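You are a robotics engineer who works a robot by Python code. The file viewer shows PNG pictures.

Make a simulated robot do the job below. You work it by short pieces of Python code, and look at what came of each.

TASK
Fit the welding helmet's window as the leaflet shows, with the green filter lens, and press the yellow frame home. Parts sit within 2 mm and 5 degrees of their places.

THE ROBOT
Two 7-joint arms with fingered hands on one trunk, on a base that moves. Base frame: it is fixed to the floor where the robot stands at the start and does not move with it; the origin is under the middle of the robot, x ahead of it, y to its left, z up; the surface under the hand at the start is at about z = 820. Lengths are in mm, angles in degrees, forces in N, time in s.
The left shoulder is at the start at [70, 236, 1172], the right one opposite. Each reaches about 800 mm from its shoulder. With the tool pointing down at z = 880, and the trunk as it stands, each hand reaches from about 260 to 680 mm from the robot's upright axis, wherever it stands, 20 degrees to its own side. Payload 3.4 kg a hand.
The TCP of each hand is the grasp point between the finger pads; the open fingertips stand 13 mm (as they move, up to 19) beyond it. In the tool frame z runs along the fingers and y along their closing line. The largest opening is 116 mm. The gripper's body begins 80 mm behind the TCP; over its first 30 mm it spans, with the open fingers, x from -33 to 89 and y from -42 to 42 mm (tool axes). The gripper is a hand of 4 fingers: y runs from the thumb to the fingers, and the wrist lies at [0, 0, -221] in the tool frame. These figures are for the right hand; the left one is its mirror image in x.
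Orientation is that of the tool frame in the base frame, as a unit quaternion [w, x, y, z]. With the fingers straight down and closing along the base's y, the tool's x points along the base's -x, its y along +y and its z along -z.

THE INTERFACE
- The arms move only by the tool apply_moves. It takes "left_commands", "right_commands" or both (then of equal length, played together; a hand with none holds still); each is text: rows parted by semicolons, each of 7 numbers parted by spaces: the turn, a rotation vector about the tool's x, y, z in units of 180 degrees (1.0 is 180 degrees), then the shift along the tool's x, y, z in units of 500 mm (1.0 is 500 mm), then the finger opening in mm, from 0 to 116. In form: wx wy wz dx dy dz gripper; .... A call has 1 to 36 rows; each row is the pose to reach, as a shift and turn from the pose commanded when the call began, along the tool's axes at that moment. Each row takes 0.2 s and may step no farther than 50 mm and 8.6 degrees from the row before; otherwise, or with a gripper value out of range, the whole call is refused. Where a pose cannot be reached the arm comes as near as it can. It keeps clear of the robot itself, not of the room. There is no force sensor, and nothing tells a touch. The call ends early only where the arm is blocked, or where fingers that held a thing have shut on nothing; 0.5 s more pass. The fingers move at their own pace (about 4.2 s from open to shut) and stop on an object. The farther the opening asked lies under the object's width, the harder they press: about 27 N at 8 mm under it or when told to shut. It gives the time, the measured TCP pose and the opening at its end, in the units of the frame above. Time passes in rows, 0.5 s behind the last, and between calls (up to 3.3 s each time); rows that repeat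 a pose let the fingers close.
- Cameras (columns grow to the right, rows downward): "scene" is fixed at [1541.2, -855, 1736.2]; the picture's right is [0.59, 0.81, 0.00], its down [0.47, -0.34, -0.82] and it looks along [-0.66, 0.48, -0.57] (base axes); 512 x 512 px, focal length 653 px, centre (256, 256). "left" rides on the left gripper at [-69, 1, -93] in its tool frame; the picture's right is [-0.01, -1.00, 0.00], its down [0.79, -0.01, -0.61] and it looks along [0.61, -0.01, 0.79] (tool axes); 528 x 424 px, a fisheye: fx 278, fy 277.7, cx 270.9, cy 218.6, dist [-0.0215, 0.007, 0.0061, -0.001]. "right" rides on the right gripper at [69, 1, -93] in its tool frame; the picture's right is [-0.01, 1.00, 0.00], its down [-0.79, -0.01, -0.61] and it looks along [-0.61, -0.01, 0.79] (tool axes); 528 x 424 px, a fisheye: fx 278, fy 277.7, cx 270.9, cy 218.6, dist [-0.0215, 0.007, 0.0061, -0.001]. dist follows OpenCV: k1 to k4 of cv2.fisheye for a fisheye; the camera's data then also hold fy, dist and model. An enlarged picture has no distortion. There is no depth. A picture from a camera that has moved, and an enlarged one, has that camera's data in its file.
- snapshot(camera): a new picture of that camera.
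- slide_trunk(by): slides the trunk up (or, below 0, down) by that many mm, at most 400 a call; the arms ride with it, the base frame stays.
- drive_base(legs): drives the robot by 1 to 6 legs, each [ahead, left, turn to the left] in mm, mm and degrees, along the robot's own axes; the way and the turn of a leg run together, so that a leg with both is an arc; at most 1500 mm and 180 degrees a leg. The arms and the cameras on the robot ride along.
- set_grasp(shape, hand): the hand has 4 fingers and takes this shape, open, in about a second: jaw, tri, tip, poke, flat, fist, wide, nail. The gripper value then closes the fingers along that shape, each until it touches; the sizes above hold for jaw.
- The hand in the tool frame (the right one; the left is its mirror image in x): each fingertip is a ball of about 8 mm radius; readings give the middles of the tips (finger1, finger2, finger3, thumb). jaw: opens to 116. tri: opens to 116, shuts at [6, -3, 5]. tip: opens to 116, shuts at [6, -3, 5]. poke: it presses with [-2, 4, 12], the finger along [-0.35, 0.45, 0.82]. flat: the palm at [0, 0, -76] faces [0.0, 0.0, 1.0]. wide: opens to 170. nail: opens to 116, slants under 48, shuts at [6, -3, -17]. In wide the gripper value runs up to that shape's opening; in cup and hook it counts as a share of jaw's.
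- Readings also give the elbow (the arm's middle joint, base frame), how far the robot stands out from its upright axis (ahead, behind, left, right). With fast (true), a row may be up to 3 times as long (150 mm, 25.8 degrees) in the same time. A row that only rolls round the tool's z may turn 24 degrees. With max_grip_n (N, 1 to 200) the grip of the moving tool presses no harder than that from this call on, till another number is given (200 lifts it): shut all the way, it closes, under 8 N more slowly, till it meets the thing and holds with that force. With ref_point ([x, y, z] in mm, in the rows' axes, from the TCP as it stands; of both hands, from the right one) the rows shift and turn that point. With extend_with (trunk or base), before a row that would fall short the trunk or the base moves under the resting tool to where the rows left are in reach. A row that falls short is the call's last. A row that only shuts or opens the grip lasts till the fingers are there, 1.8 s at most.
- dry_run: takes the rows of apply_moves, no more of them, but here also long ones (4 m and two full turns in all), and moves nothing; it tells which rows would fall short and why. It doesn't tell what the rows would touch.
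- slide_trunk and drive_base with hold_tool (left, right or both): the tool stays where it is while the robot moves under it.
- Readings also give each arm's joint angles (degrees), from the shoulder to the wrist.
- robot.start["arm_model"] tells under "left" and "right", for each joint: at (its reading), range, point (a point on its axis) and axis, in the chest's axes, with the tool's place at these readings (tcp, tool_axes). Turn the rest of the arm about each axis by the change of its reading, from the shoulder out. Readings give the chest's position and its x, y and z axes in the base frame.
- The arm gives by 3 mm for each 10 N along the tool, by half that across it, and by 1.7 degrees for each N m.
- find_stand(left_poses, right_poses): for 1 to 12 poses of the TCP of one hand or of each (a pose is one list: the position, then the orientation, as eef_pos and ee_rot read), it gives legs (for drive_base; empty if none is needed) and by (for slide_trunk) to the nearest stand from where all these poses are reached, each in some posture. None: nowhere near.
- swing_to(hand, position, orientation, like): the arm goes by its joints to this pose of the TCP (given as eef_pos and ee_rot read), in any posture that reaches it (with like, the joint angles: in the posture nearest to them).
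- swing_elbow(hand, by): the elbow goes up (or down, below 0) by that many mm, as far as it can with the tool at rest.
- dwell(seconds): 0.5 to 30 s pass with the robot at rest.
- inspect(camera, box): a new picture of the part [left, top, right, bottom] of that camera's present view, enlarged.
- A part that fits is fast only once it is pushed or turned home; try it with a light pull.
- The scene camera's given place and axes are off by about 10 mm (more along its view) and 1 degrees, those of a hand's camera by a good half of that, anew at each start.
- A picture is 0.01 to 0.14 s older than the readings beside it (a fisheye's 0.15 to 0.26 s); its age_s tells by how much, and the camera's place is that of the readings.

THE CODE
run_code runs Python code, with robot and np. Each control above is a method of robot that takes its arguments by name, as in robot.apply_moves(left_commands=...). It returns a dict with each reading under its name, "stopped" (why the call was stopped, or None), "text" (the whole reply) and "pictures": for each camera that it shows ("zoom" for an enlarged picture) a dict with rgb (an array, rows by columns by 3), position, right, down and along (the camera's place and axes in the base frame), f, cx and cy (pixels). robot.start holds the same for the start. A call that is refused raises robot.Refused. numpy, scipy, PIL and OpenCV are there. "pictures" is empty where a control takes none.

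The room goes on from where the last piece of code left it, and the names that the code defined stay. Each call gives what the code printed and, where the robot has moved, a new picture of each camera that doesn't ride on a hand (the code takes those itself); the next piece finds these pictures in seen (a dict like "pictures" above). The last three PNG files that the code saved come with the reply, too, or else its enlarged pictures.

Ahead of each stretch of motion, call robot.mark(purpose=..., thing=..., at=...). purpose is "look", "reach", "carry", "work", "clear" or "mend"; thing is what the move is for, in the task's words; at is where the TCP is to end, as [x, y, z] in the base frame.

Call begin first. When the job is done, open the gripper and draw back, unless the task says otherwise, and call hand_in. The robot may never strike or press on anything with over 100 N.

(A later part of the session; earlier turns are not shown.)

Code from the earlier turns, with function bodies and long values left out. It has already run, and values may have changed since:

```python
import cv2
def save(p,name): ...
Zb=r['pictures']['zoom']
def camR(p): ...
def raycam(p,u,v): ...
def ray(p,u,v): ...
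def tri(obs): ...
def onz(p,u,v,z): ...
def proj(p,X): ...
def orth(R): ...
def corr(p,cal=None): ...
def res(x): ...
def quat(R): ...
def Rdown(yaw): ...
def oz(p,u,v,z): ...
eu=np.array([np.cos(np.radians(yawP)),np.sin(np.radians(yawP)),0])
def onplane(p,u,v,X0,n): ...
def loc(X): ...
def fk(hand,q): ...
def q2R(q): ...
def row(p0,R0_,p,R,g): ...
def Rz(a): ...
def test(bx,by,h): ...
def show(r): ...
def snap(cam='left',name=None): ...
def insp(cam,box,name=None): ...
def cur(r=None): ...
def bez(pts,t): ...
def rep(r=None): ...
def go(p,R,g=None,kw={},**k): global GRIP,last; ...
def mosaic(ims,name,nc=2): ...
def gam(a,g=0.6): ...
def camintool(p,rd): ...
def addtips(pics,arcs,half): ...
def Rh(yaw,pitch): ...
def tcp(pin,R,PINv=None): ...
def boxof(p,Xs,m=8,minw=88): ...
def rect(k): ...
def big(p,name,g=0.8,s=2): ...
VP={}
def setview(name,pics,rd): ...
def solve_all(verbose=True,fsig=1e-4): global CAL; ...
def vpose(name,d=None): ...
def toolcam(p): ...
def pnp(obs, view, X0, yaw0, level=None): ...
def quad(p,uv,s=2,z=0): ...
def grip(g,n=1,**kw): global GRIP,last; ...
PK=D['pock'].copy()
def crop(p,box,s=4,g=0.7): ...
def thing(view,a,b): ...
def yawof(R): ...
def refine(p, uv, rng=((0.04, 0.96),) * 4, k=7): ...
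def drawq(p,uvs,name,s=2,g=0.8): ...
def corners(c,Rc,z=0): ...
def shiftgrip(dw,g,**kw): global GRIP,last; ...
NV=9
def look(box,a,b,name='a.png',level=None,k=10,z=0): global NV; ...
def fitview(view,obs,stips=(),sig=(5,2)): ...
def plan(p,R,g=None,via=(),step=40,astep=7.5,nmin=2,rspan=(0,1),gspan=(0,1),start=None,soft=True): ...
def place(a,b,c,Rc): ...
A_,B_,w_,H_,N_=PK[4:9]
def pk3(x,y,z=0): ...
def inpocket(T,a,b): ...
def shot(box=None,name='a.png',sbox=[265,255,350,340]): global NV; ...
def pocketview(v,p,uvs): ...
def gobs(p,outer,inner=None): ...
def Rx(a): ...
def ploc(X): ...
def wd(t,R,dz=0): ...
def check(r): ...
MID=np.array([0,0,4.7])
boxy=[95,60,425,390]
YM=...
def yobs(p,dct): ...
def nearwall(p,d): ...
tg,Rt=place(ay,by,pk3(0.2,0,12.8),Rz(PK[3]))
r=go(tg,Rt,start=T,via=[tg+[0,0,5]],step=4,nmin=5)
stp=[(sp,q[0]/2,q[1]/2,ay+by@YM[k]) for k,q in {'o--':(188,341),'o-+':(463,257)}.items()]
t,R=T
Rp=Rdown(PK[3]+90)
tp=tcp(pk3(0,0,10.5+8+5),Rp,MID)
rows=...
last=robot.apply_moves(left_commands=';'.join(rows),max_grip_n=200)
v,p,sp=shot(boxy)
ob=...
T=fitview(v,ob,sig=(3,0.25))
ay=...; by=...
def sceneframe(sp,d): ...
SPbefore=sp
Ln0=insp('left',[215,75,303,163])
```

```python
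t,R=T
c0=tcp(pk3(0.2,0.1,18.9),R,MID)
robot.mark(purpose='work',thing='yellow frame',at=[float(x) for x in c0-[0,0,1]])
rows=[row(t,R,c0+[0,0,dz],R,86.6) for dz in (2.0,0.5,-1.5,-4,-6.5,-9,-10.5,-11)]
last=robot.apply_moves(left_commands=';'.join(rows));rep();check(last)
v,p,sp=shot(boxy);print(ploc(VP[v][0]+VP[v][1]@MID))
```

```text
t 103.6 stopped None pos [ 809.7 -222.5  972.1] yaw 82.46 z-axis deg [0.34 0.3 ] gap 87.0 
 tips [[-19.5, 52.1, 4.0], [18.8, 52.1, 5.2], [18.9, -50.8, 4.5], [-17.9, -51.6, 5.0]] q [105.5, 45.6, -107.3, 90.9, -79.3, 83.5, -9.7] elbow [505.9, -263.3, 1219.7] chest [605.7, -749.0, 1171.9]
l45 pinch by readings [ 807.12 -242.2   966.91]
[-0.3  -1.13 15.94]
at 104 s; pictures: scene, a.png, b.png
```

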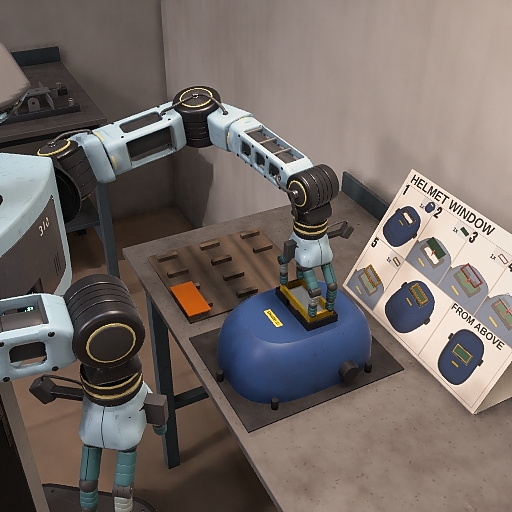

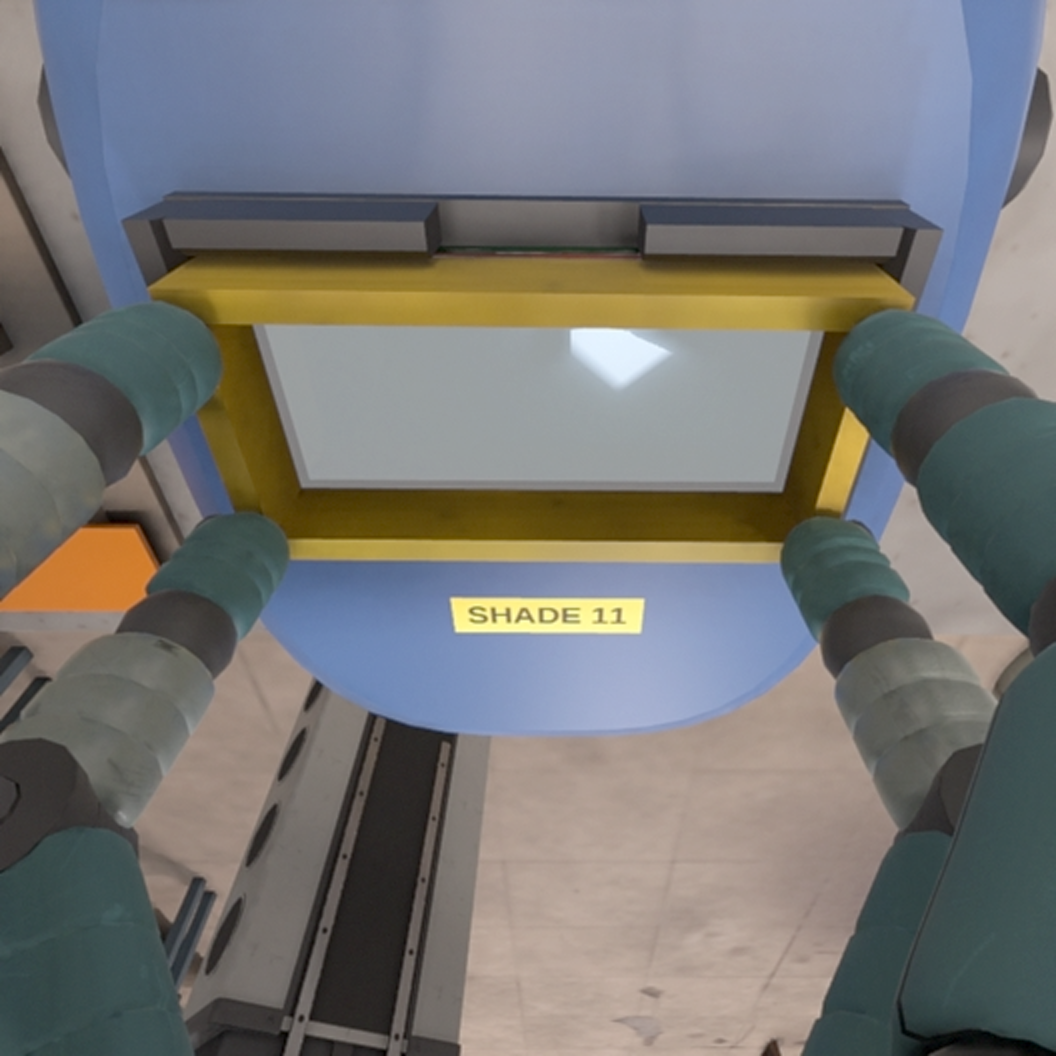

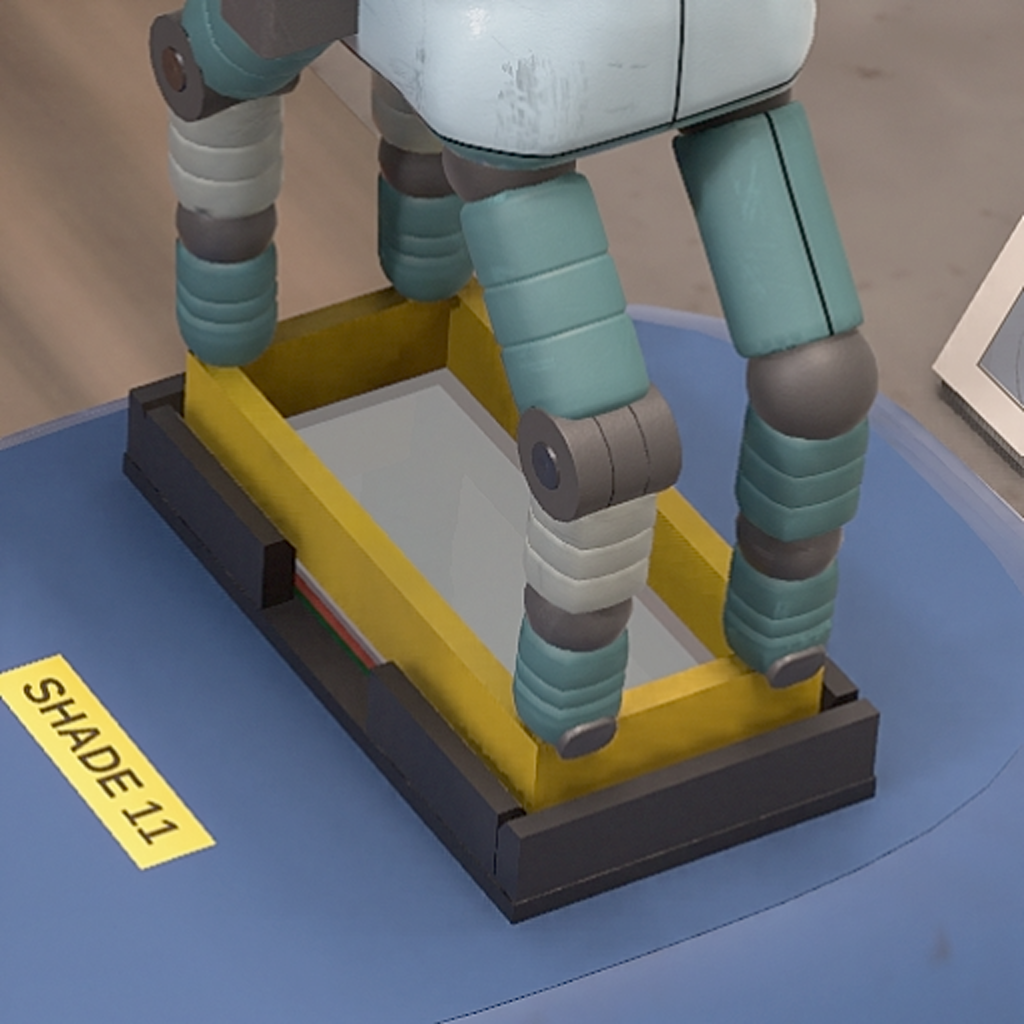

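```python
SP28=sp
t,R=cur()
rows=[row(t,R,t+[0,0,dz],R,86.6) for dz in (-2,-4,-5.2,-5.5)]
last=robot.apply_moves(left_commands=';'.join(rows));rep();check(last)
v,p,sp=shot(boxy);print(ploc(VP[v][0]+VP[v][1]@MID));SP45=sp
def shiftof(p1,p2,box):
    a_=p1['rgb'][box[1]:box[3],box[0]:box[2]].astype(np.float32).mean(2);b_=p2['rgb'][box[1]:box[3],box[0]:box[2]].astype(np.float32).mean(2)
    _,W=cv2.findTransformECC(a_,b_,np.eye(2,3,dtype=np.float32),cv2.MOTION_TRANSLATION,(3,200,1e-6),None,3);return W[:,2]
for s_ in (SP28,SP45): print('frame',shiftof(SPbefore,s_,(205,170,240,200)),'pocket',shiftof(SPbefore,s_,(235,430,290,475)))
```

```text
t 105.0 stopped None pos [ 809.9 -222.6  971.8] yaw 82.46 z-axis deg [0.18 0.31] gap 86.7 
 tips [[-19.5, 52.1, 4.0], [18.8, 52.1, 5.2], [19.4, -51.0, 4.5], [-17.9, -51.6, 5.0]] q [106.5, 45.1, -108.9, 90.4, -78.5, 82.8, -10.0] elbow [507.5, -264.4, 1222.8] chest [605.2, -750.7, 1171.5]
l46 pinch by readings [ 807.3  -242.29  966.57]
[-0.11 -1.2  15.61]
frame [-0.4   0.15] pocket [-0.16  0.05]
frame [-0.45  0.56] pocket [-0.31  0.44]
at 105 s; pictures: scene, a.png, b.png
```

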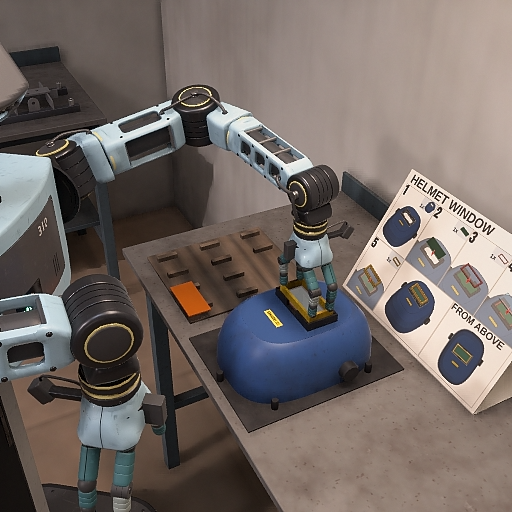

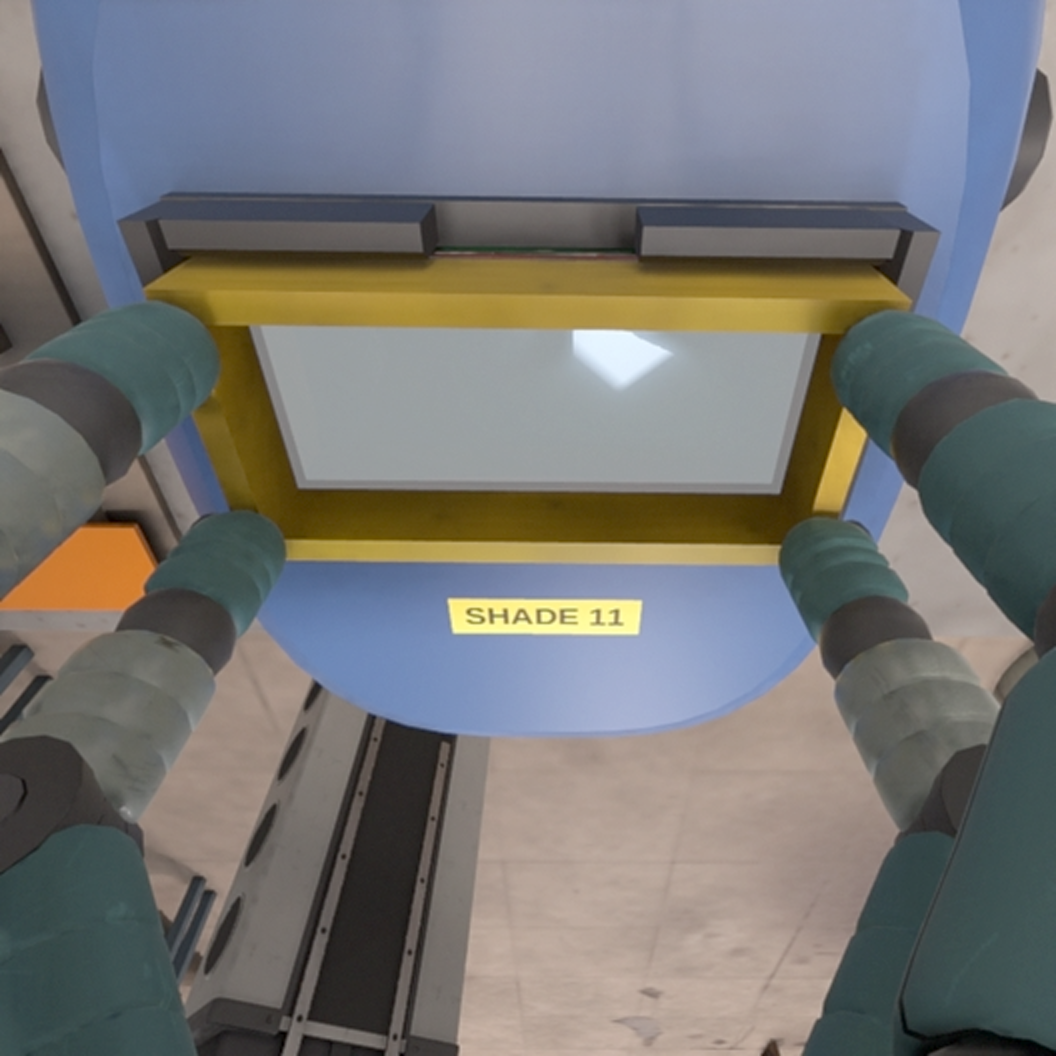

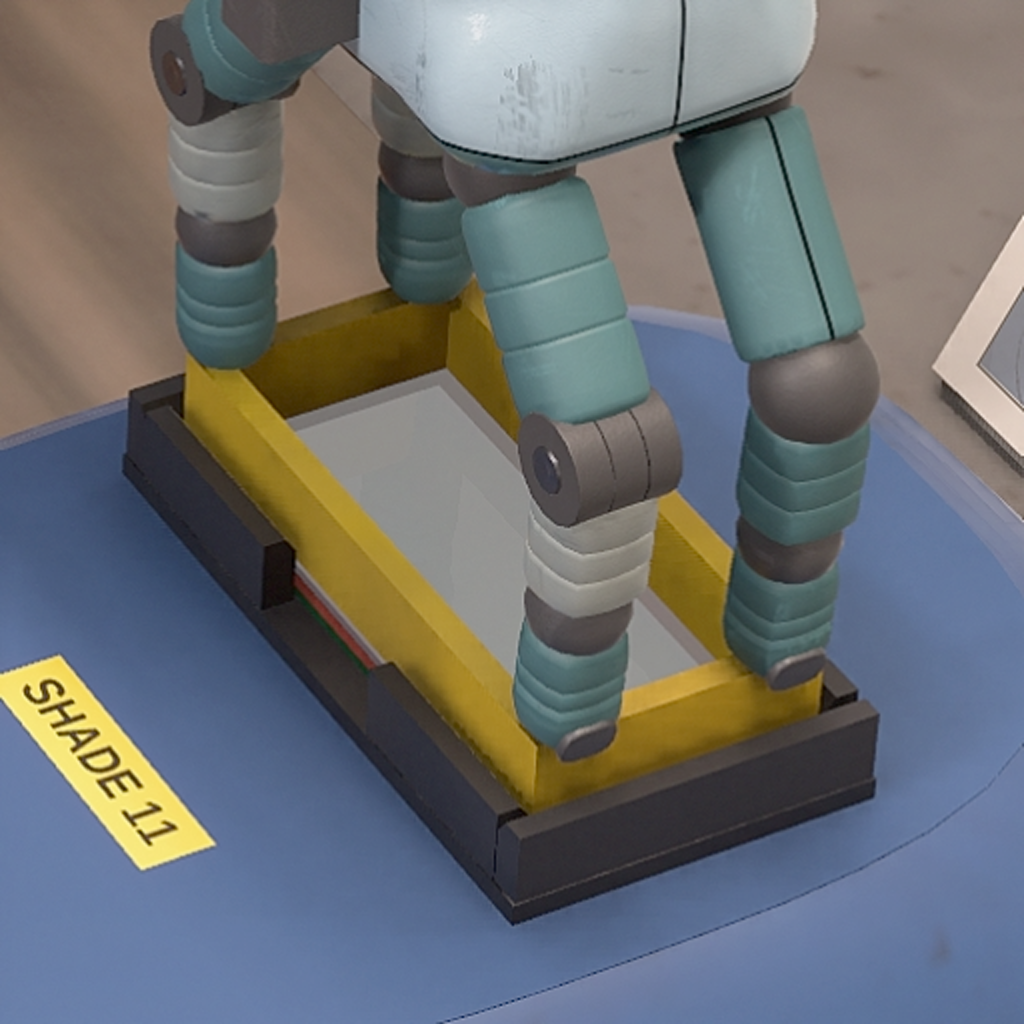

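```python
t,R=cur()
# commanded tip height is now 2.4 above the wall tops
robot.mark(purpose='reach',thing='yellow frame',at=[float(x) for x in tcp(pk3(0,0,9.3),R,MID)])
seq=[(6,86.6),(12,86.6),(18,86.6),(22,86.6),(23.5,92),(23.5,114),(20,114),(15,114),(11.5,114),(10,114),(9.8,114)]
rows=[row(t,R,t+[0,0,z-2.4],R,g) for z,g in seq]
last=robot.apply_moves(left_commands=';'.join(rows));GRIP=114;rep();check(last)
v,p,sp=shot(boxy);print(ploc(VP[v][0]+VP[v][1]@MID));SPa=sp
print('frame',shiftof(SPbefore,sp,(205,170,240,200)),'pocket',shiftof(SPbefore,sp,(235,430,290,475)))
```

```text
t 107.9 stopped None pos [ 808.4 -222.7  964.5] yaw 82.46 z-axis deg [ 0.16 -0.01] gap 114.5 
 tips [[-19.6, 64.8, 5.4], [18.7, 64.4, 4.7], [18.7, -65.2, 6.0], [-19.3, -65.0, 4.9]] q [106.0, 45.8, -108.7, 91.6, -79.0, 82.4, -9.5] elbow [503.8, -264.0, 1221.3] chest [606.1, -745.8, 1171.1]
l47 pinch by readings [ 806.01 -241.43  959.48]
[-1.5  -0.51  8.42]
frame [-0.11  0.23] pocket [0.52 0.42]
at 108 s; pictures: scene, a.png, b.png
```

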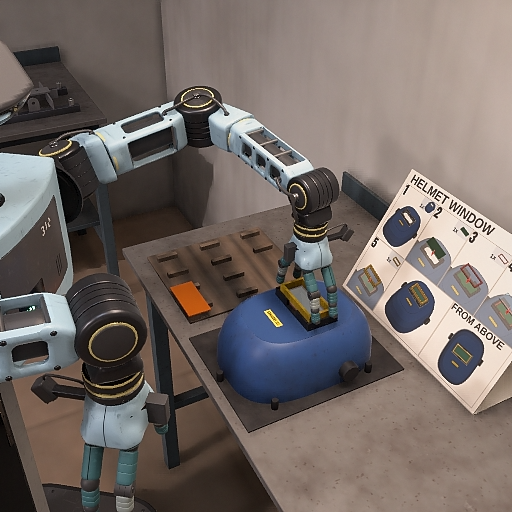

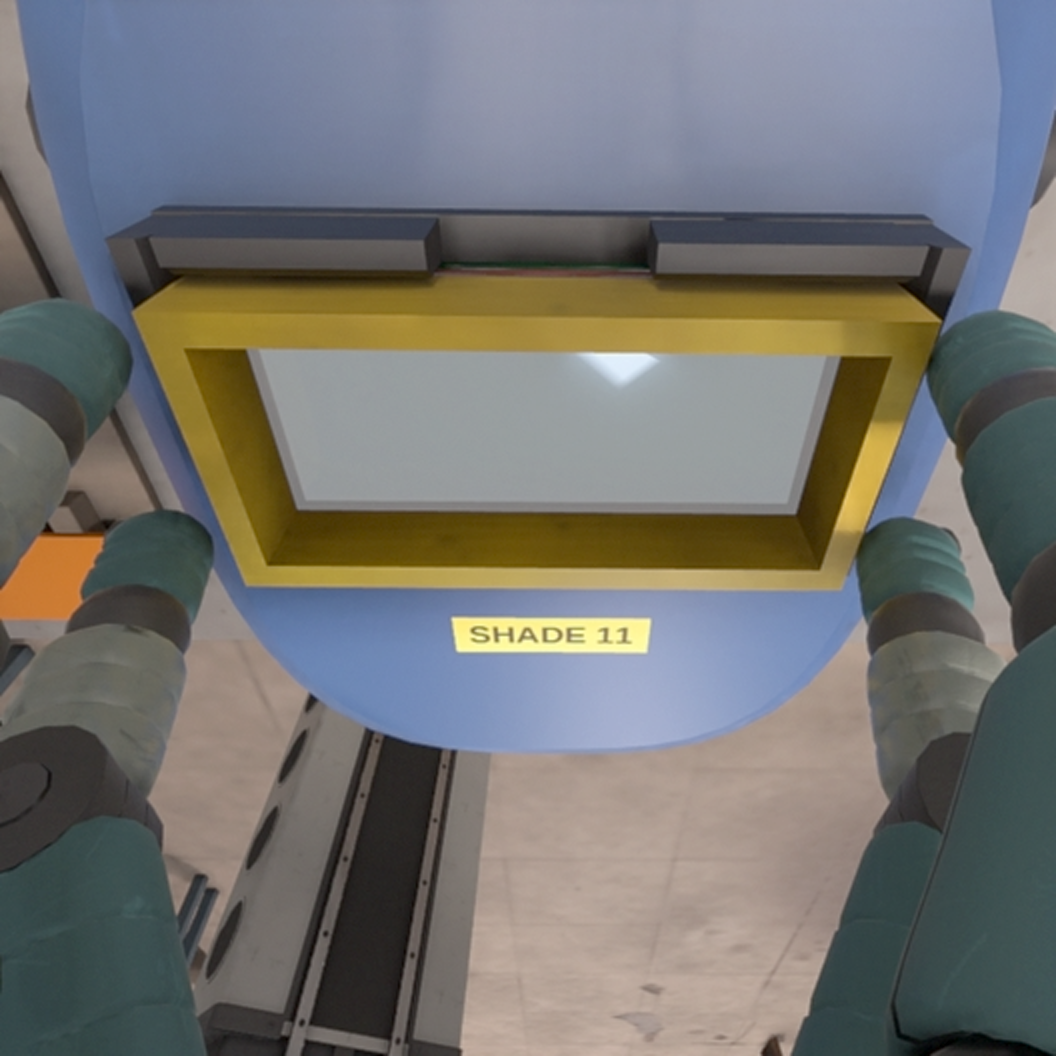

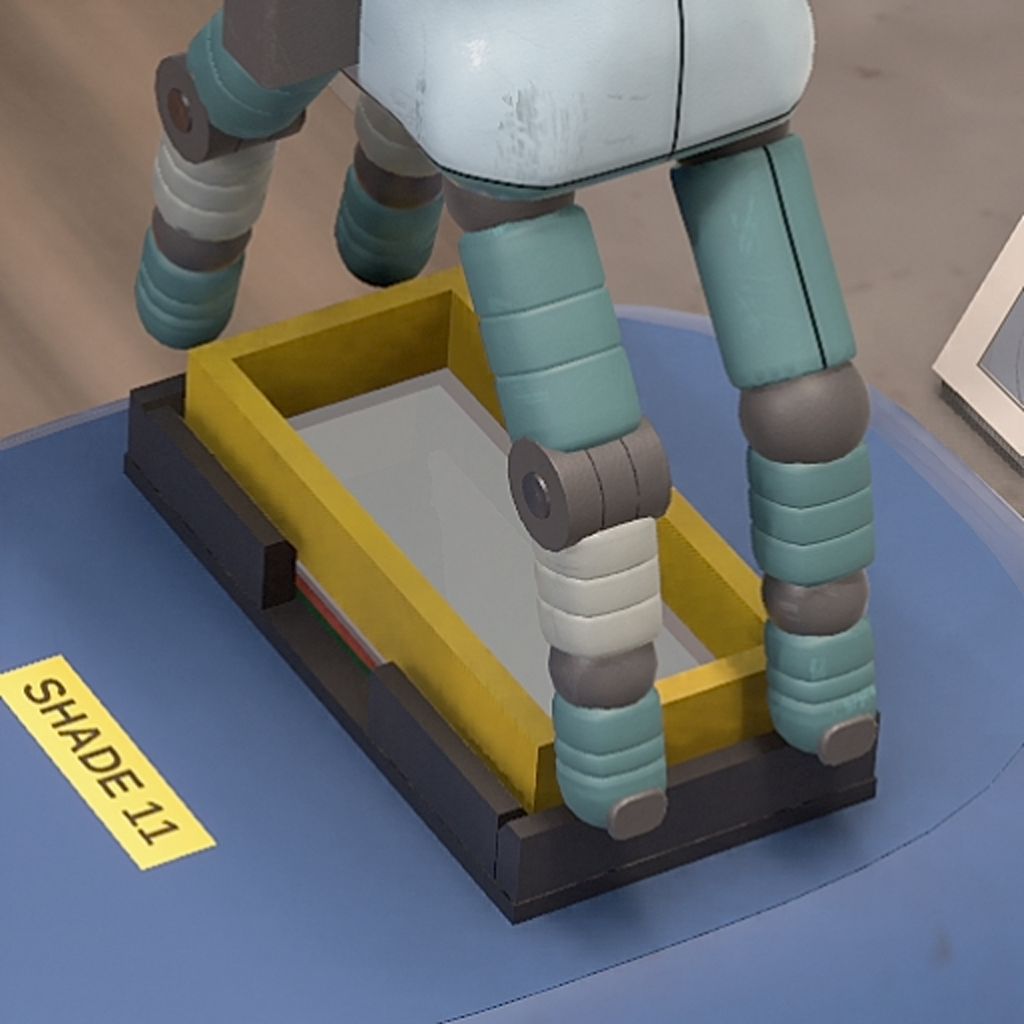

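```python
ay,by=pnp(yobs(p,{'o-+':(131,311),'o++':(942,322),'o+-':(841,591),'o--':(247,585),'i-+':(184,348),'i++':(892,358),'i+-':(820,570),'i--':(269,565),'j--':(297,510),'j+-':(797,515)}),v,pk3(0,0,11),-7.5,level=0.3)
h=by.T@(MID-ay);print('tips mid in frame',h)
robot.mark(purpose='work',thing='yellow frame',at=[float(x) for x in cur()[0]+[0,0,3]])
shiftgrip(-0.8*h[0]*eu+[0,0,float(np.clip(-2.0-h[2],-1.5,0.5))],101,max_grip_n=8)
v,p,SPg=shot(boxy,name='c.png');print(ploc(VP[v][0]+VP[v][1]@MID))
t,R=cur()
last=robot.apply_moves(left_commands=';'.join(row(t,R,t+[0,0,dz],R,GRIP) for dz in (1.3,2.8,3.8,4.0)));rep();check(last)
v,p,SPp=shot(boxy);print(ploc(VP[v][0]+VP[v][1]@MID))
print('frame',shiftof(SPg,SPp,(205,170,240,200)),'pocket',shiftof(SPg,SPp,(235,430,290,475)),'hand',shiftof(SPg,SPp,(300,40,400,110)))
big(SPg,'c.png',g=0.7)
```

```text
pose [ 810.03 -222.57  959.84   -0.11   -0.17   -7.55] +- [0.11 0.08 0.1  0.17 0.18 0.12] rms 0.76 pinch in thing [ -1.52 -19.22  -0.39]
tips mid in frame [-1.51 -0.22 -0.37]
t 109.2 stopped None pos [ 809.5 -221.7  965.7] yaw 82.46 z-axis deg [ 0.16 -0.01] gap 108.4 
 tips [[-18.9, 60.0, 6.7], [19.2, 60.7, 6.2], [19.3, -60.5, 6.0], [-19.2, -60.2, 4.8]] q [105.8, 45.5, -108.6, 91.2, -79.0, 82.4, -9.7] elbow [505.6, -260.6, 1218.2] chest [606.0, -746.3, 1171.1]
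l48 pinch by readings [ 806.44 -241.08  960.98]
[-1.12 -0.11  9.92]
t 110.2 stopped None pos [ 809.8 -222.4  965.9] yaw 82.46 z-axis deg [ 0.16 -0.01] gap 108.5 
 tips [[-18.9, 60.0, 6.7], [19.2, 60.7, 6.2], [19.3, -60.5, 6.0], [-19.2, -60.2, 4.8]] q [106.1, 45.7, -108.5, 91.7, -78.9, 82.6, -9.3] elbow [506.8, -261.9, 1220.6] chest [606.3, -745.3, 1171.0]
l49 pinch by readings [ 806.5  -242.07  961.13]
[-0.92 -1.08 10.08]
frame [-2.46 -1.4 ] pocket [-2.24 -0.85] hand [-2.4  -2.43]
at 110 s; pictures: scene, a.png, b.png, c.png
```

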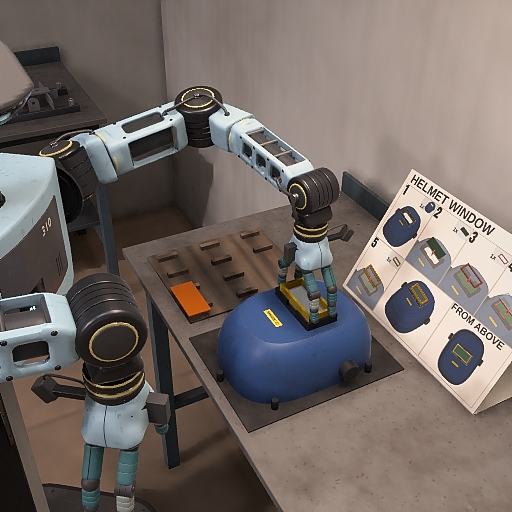

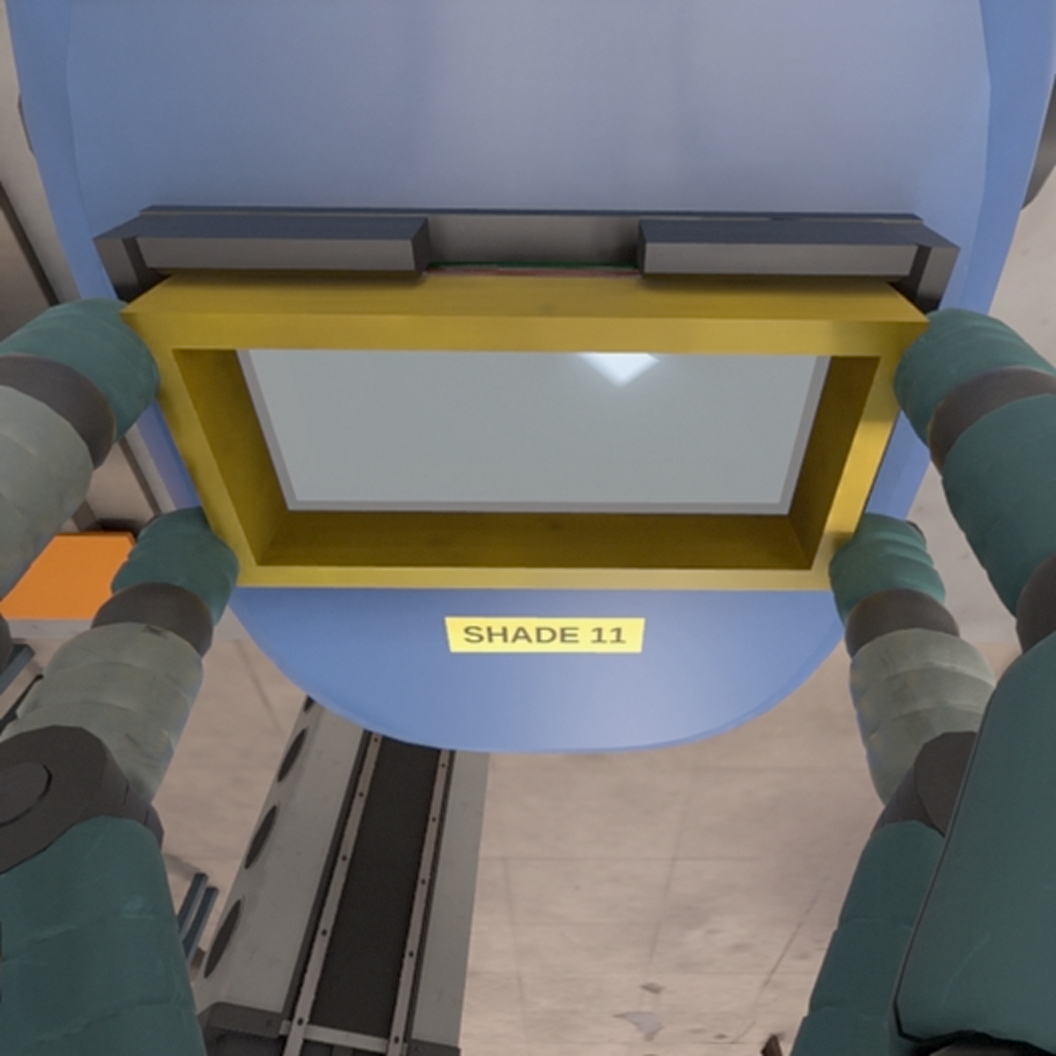

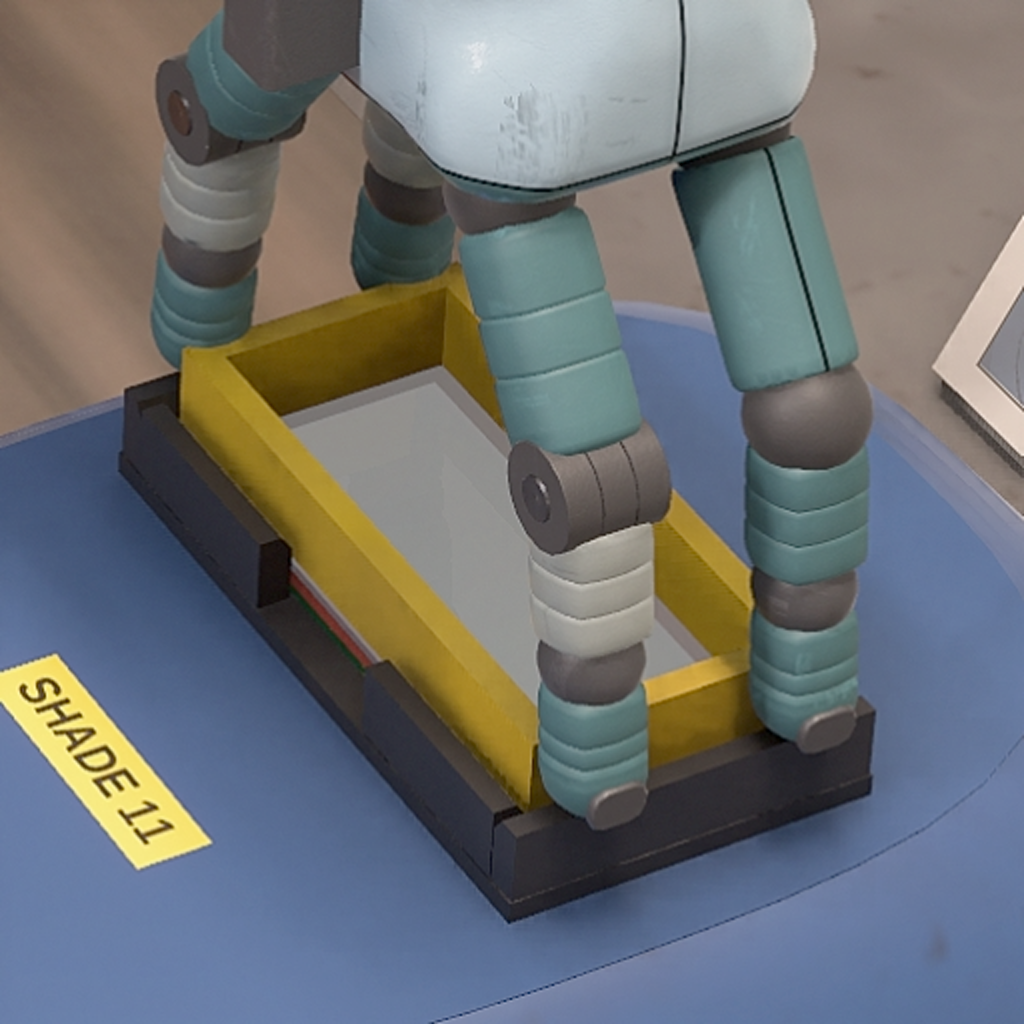

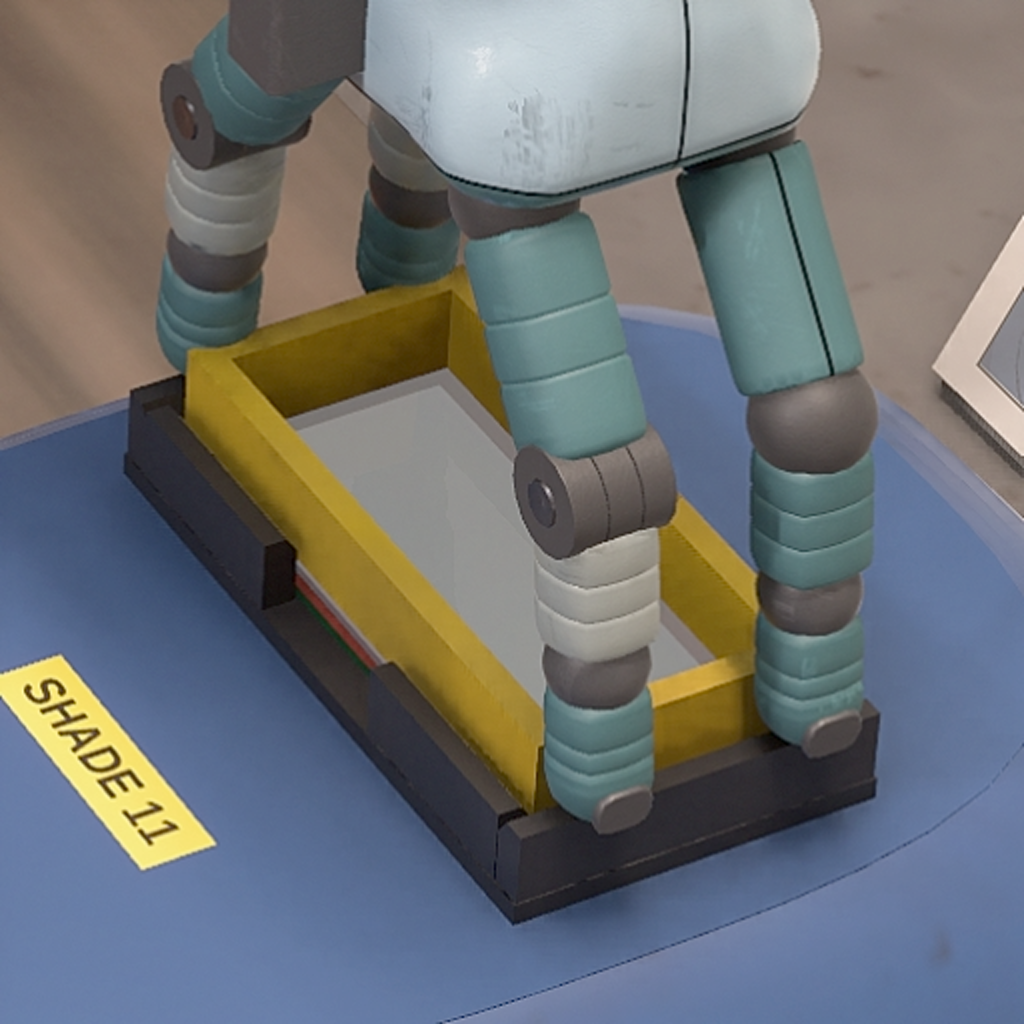

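```python
t,R=cur(); end=t+[-70,-35,115]
robot.mark(purpose='clear',thing='yellow frame',at=[float(x) for x in end])
rows=[row(t,R,t+[0,0,-2.2],R,101),row(t,R,t+[0,0,-2.2],R,116)]+[row(t,R,t+np.array(d_),R,116) for d_ in ((0,0,2),(0,0,11),(-2,-1,28),(-12,-6,55),(-31,-15,82),(-53,-26,103),(-66,-33,112),(-70,-35,115))]
d=robot.dry_run(left_commands=';'.join(rows))['text'];print(d)
last=robot.apply_moves(left_commands=';'.join(rows));GRIP=116;rep();check(last)
NV+=1;v='l%d'%NV;pf=snap('left');setview(v,[pf],last)
sp=insp('scene',[265,255,350,340]);big(sp,'b.png',g=0.7)
print('frame',shiftof(SPbefore,sp,(205,170,240,200)),'pocket',shiftof(SPbefore,sp,(235,430,290,475)))
Ze=insp('scene',[140,195,310,330],'a.png');print('orange',shiftof(Zb,Ze,(80,325,220,425)))
```

```text
every row is in reach
left fingertips at the last pose, as now bent (base frame): [[683.0, -231.0, 1077.0], [678.0, -268.0, 1077.0], [797.0, -284.0, 1077.0], [802.0, -246.0, 1078.0]]
t 113.1 stopped None pos [ 737.6 -257.7 1085.1] yaw 82.46 z-axis deg [0.25 0.06] gap 115.7 
 tips [[-19.9, 65.7, 3.8], [19.1, 65.4, 4.9], [18.9, -66.4, 4.9], [-19.0, -65.6, 5.3]] q [120.9, 58.2, -103.0, 106.2, -70.9, 98.1, -5.3] elbow [435.2, -271.3, 1252.0] chest [605.8, -745.9, 1171.4]
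frame [-2.12  0.43] pocket [-1.29  0.72]
orange [0.22 0.25]
at 113 s; pictures: scene, b.png, a.png
```

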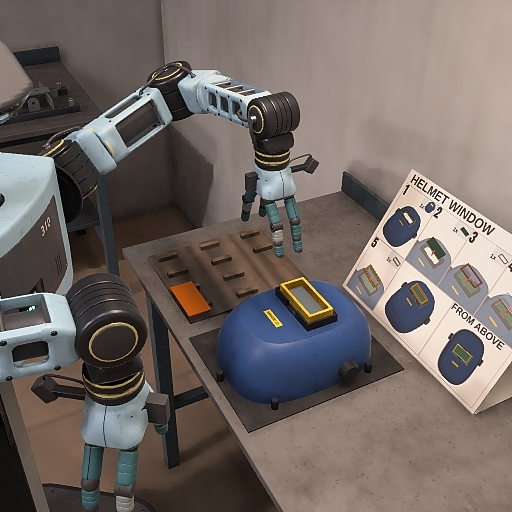

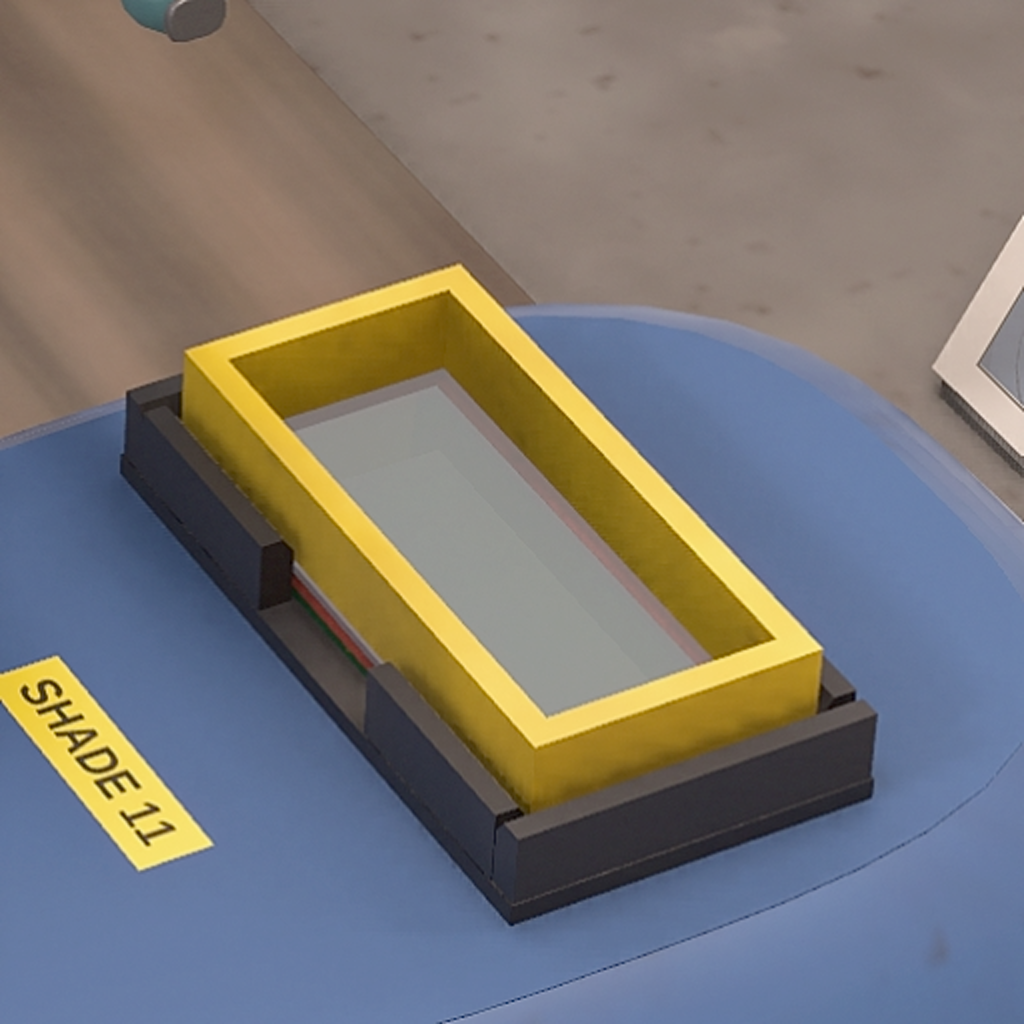

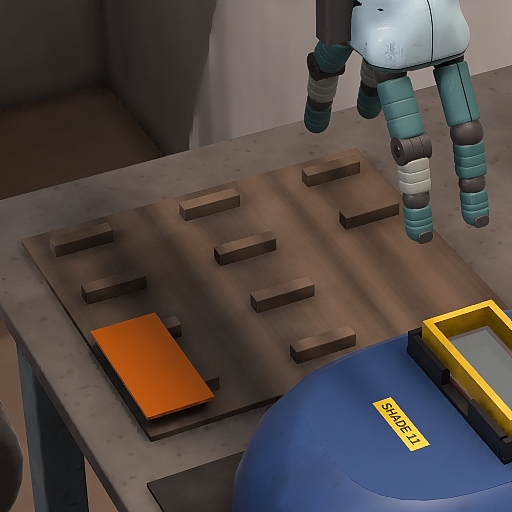

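```python
off=np.mean([ploc(oz(sp,q[0]/2,q[1]/2,PK[2]))-m for q,m in zip([(126,391),(877,714),(518,841)],[(-A_,-B_,0),(A_,B_,0),(A_,-B_,0)])],0)
F=np.array([ploc(oz(sp,q[0]/2,q[1]/2,PK[2]+10.9))-off for q in [(185,351),(459,263),(824,651),(536,745)]])
e=F[2]+F[3]-F[0]-F[1];print('helmet shift',off,'frame centre',F.mean(0),'yaw',np.degrees(np.arctan2(e[1],e[0])));print(F)
```

```text
helmet shift [ 0.25 -0.62 -0.  ] frame centre [ 0.35 -0.19 10.9 ] yaw -0.008869862447147478
[[-53.44 -25.67  10.9 ]
 [-53.87  25.3   10.9 ]
 [ 54.83  25.02  10.9 ]
 [ 53.89 -25.43  10.9 ]]
at 113 s; pictures: none, as the robot has not moved
```

Request:
hand_in()

```text
Handed in.
```

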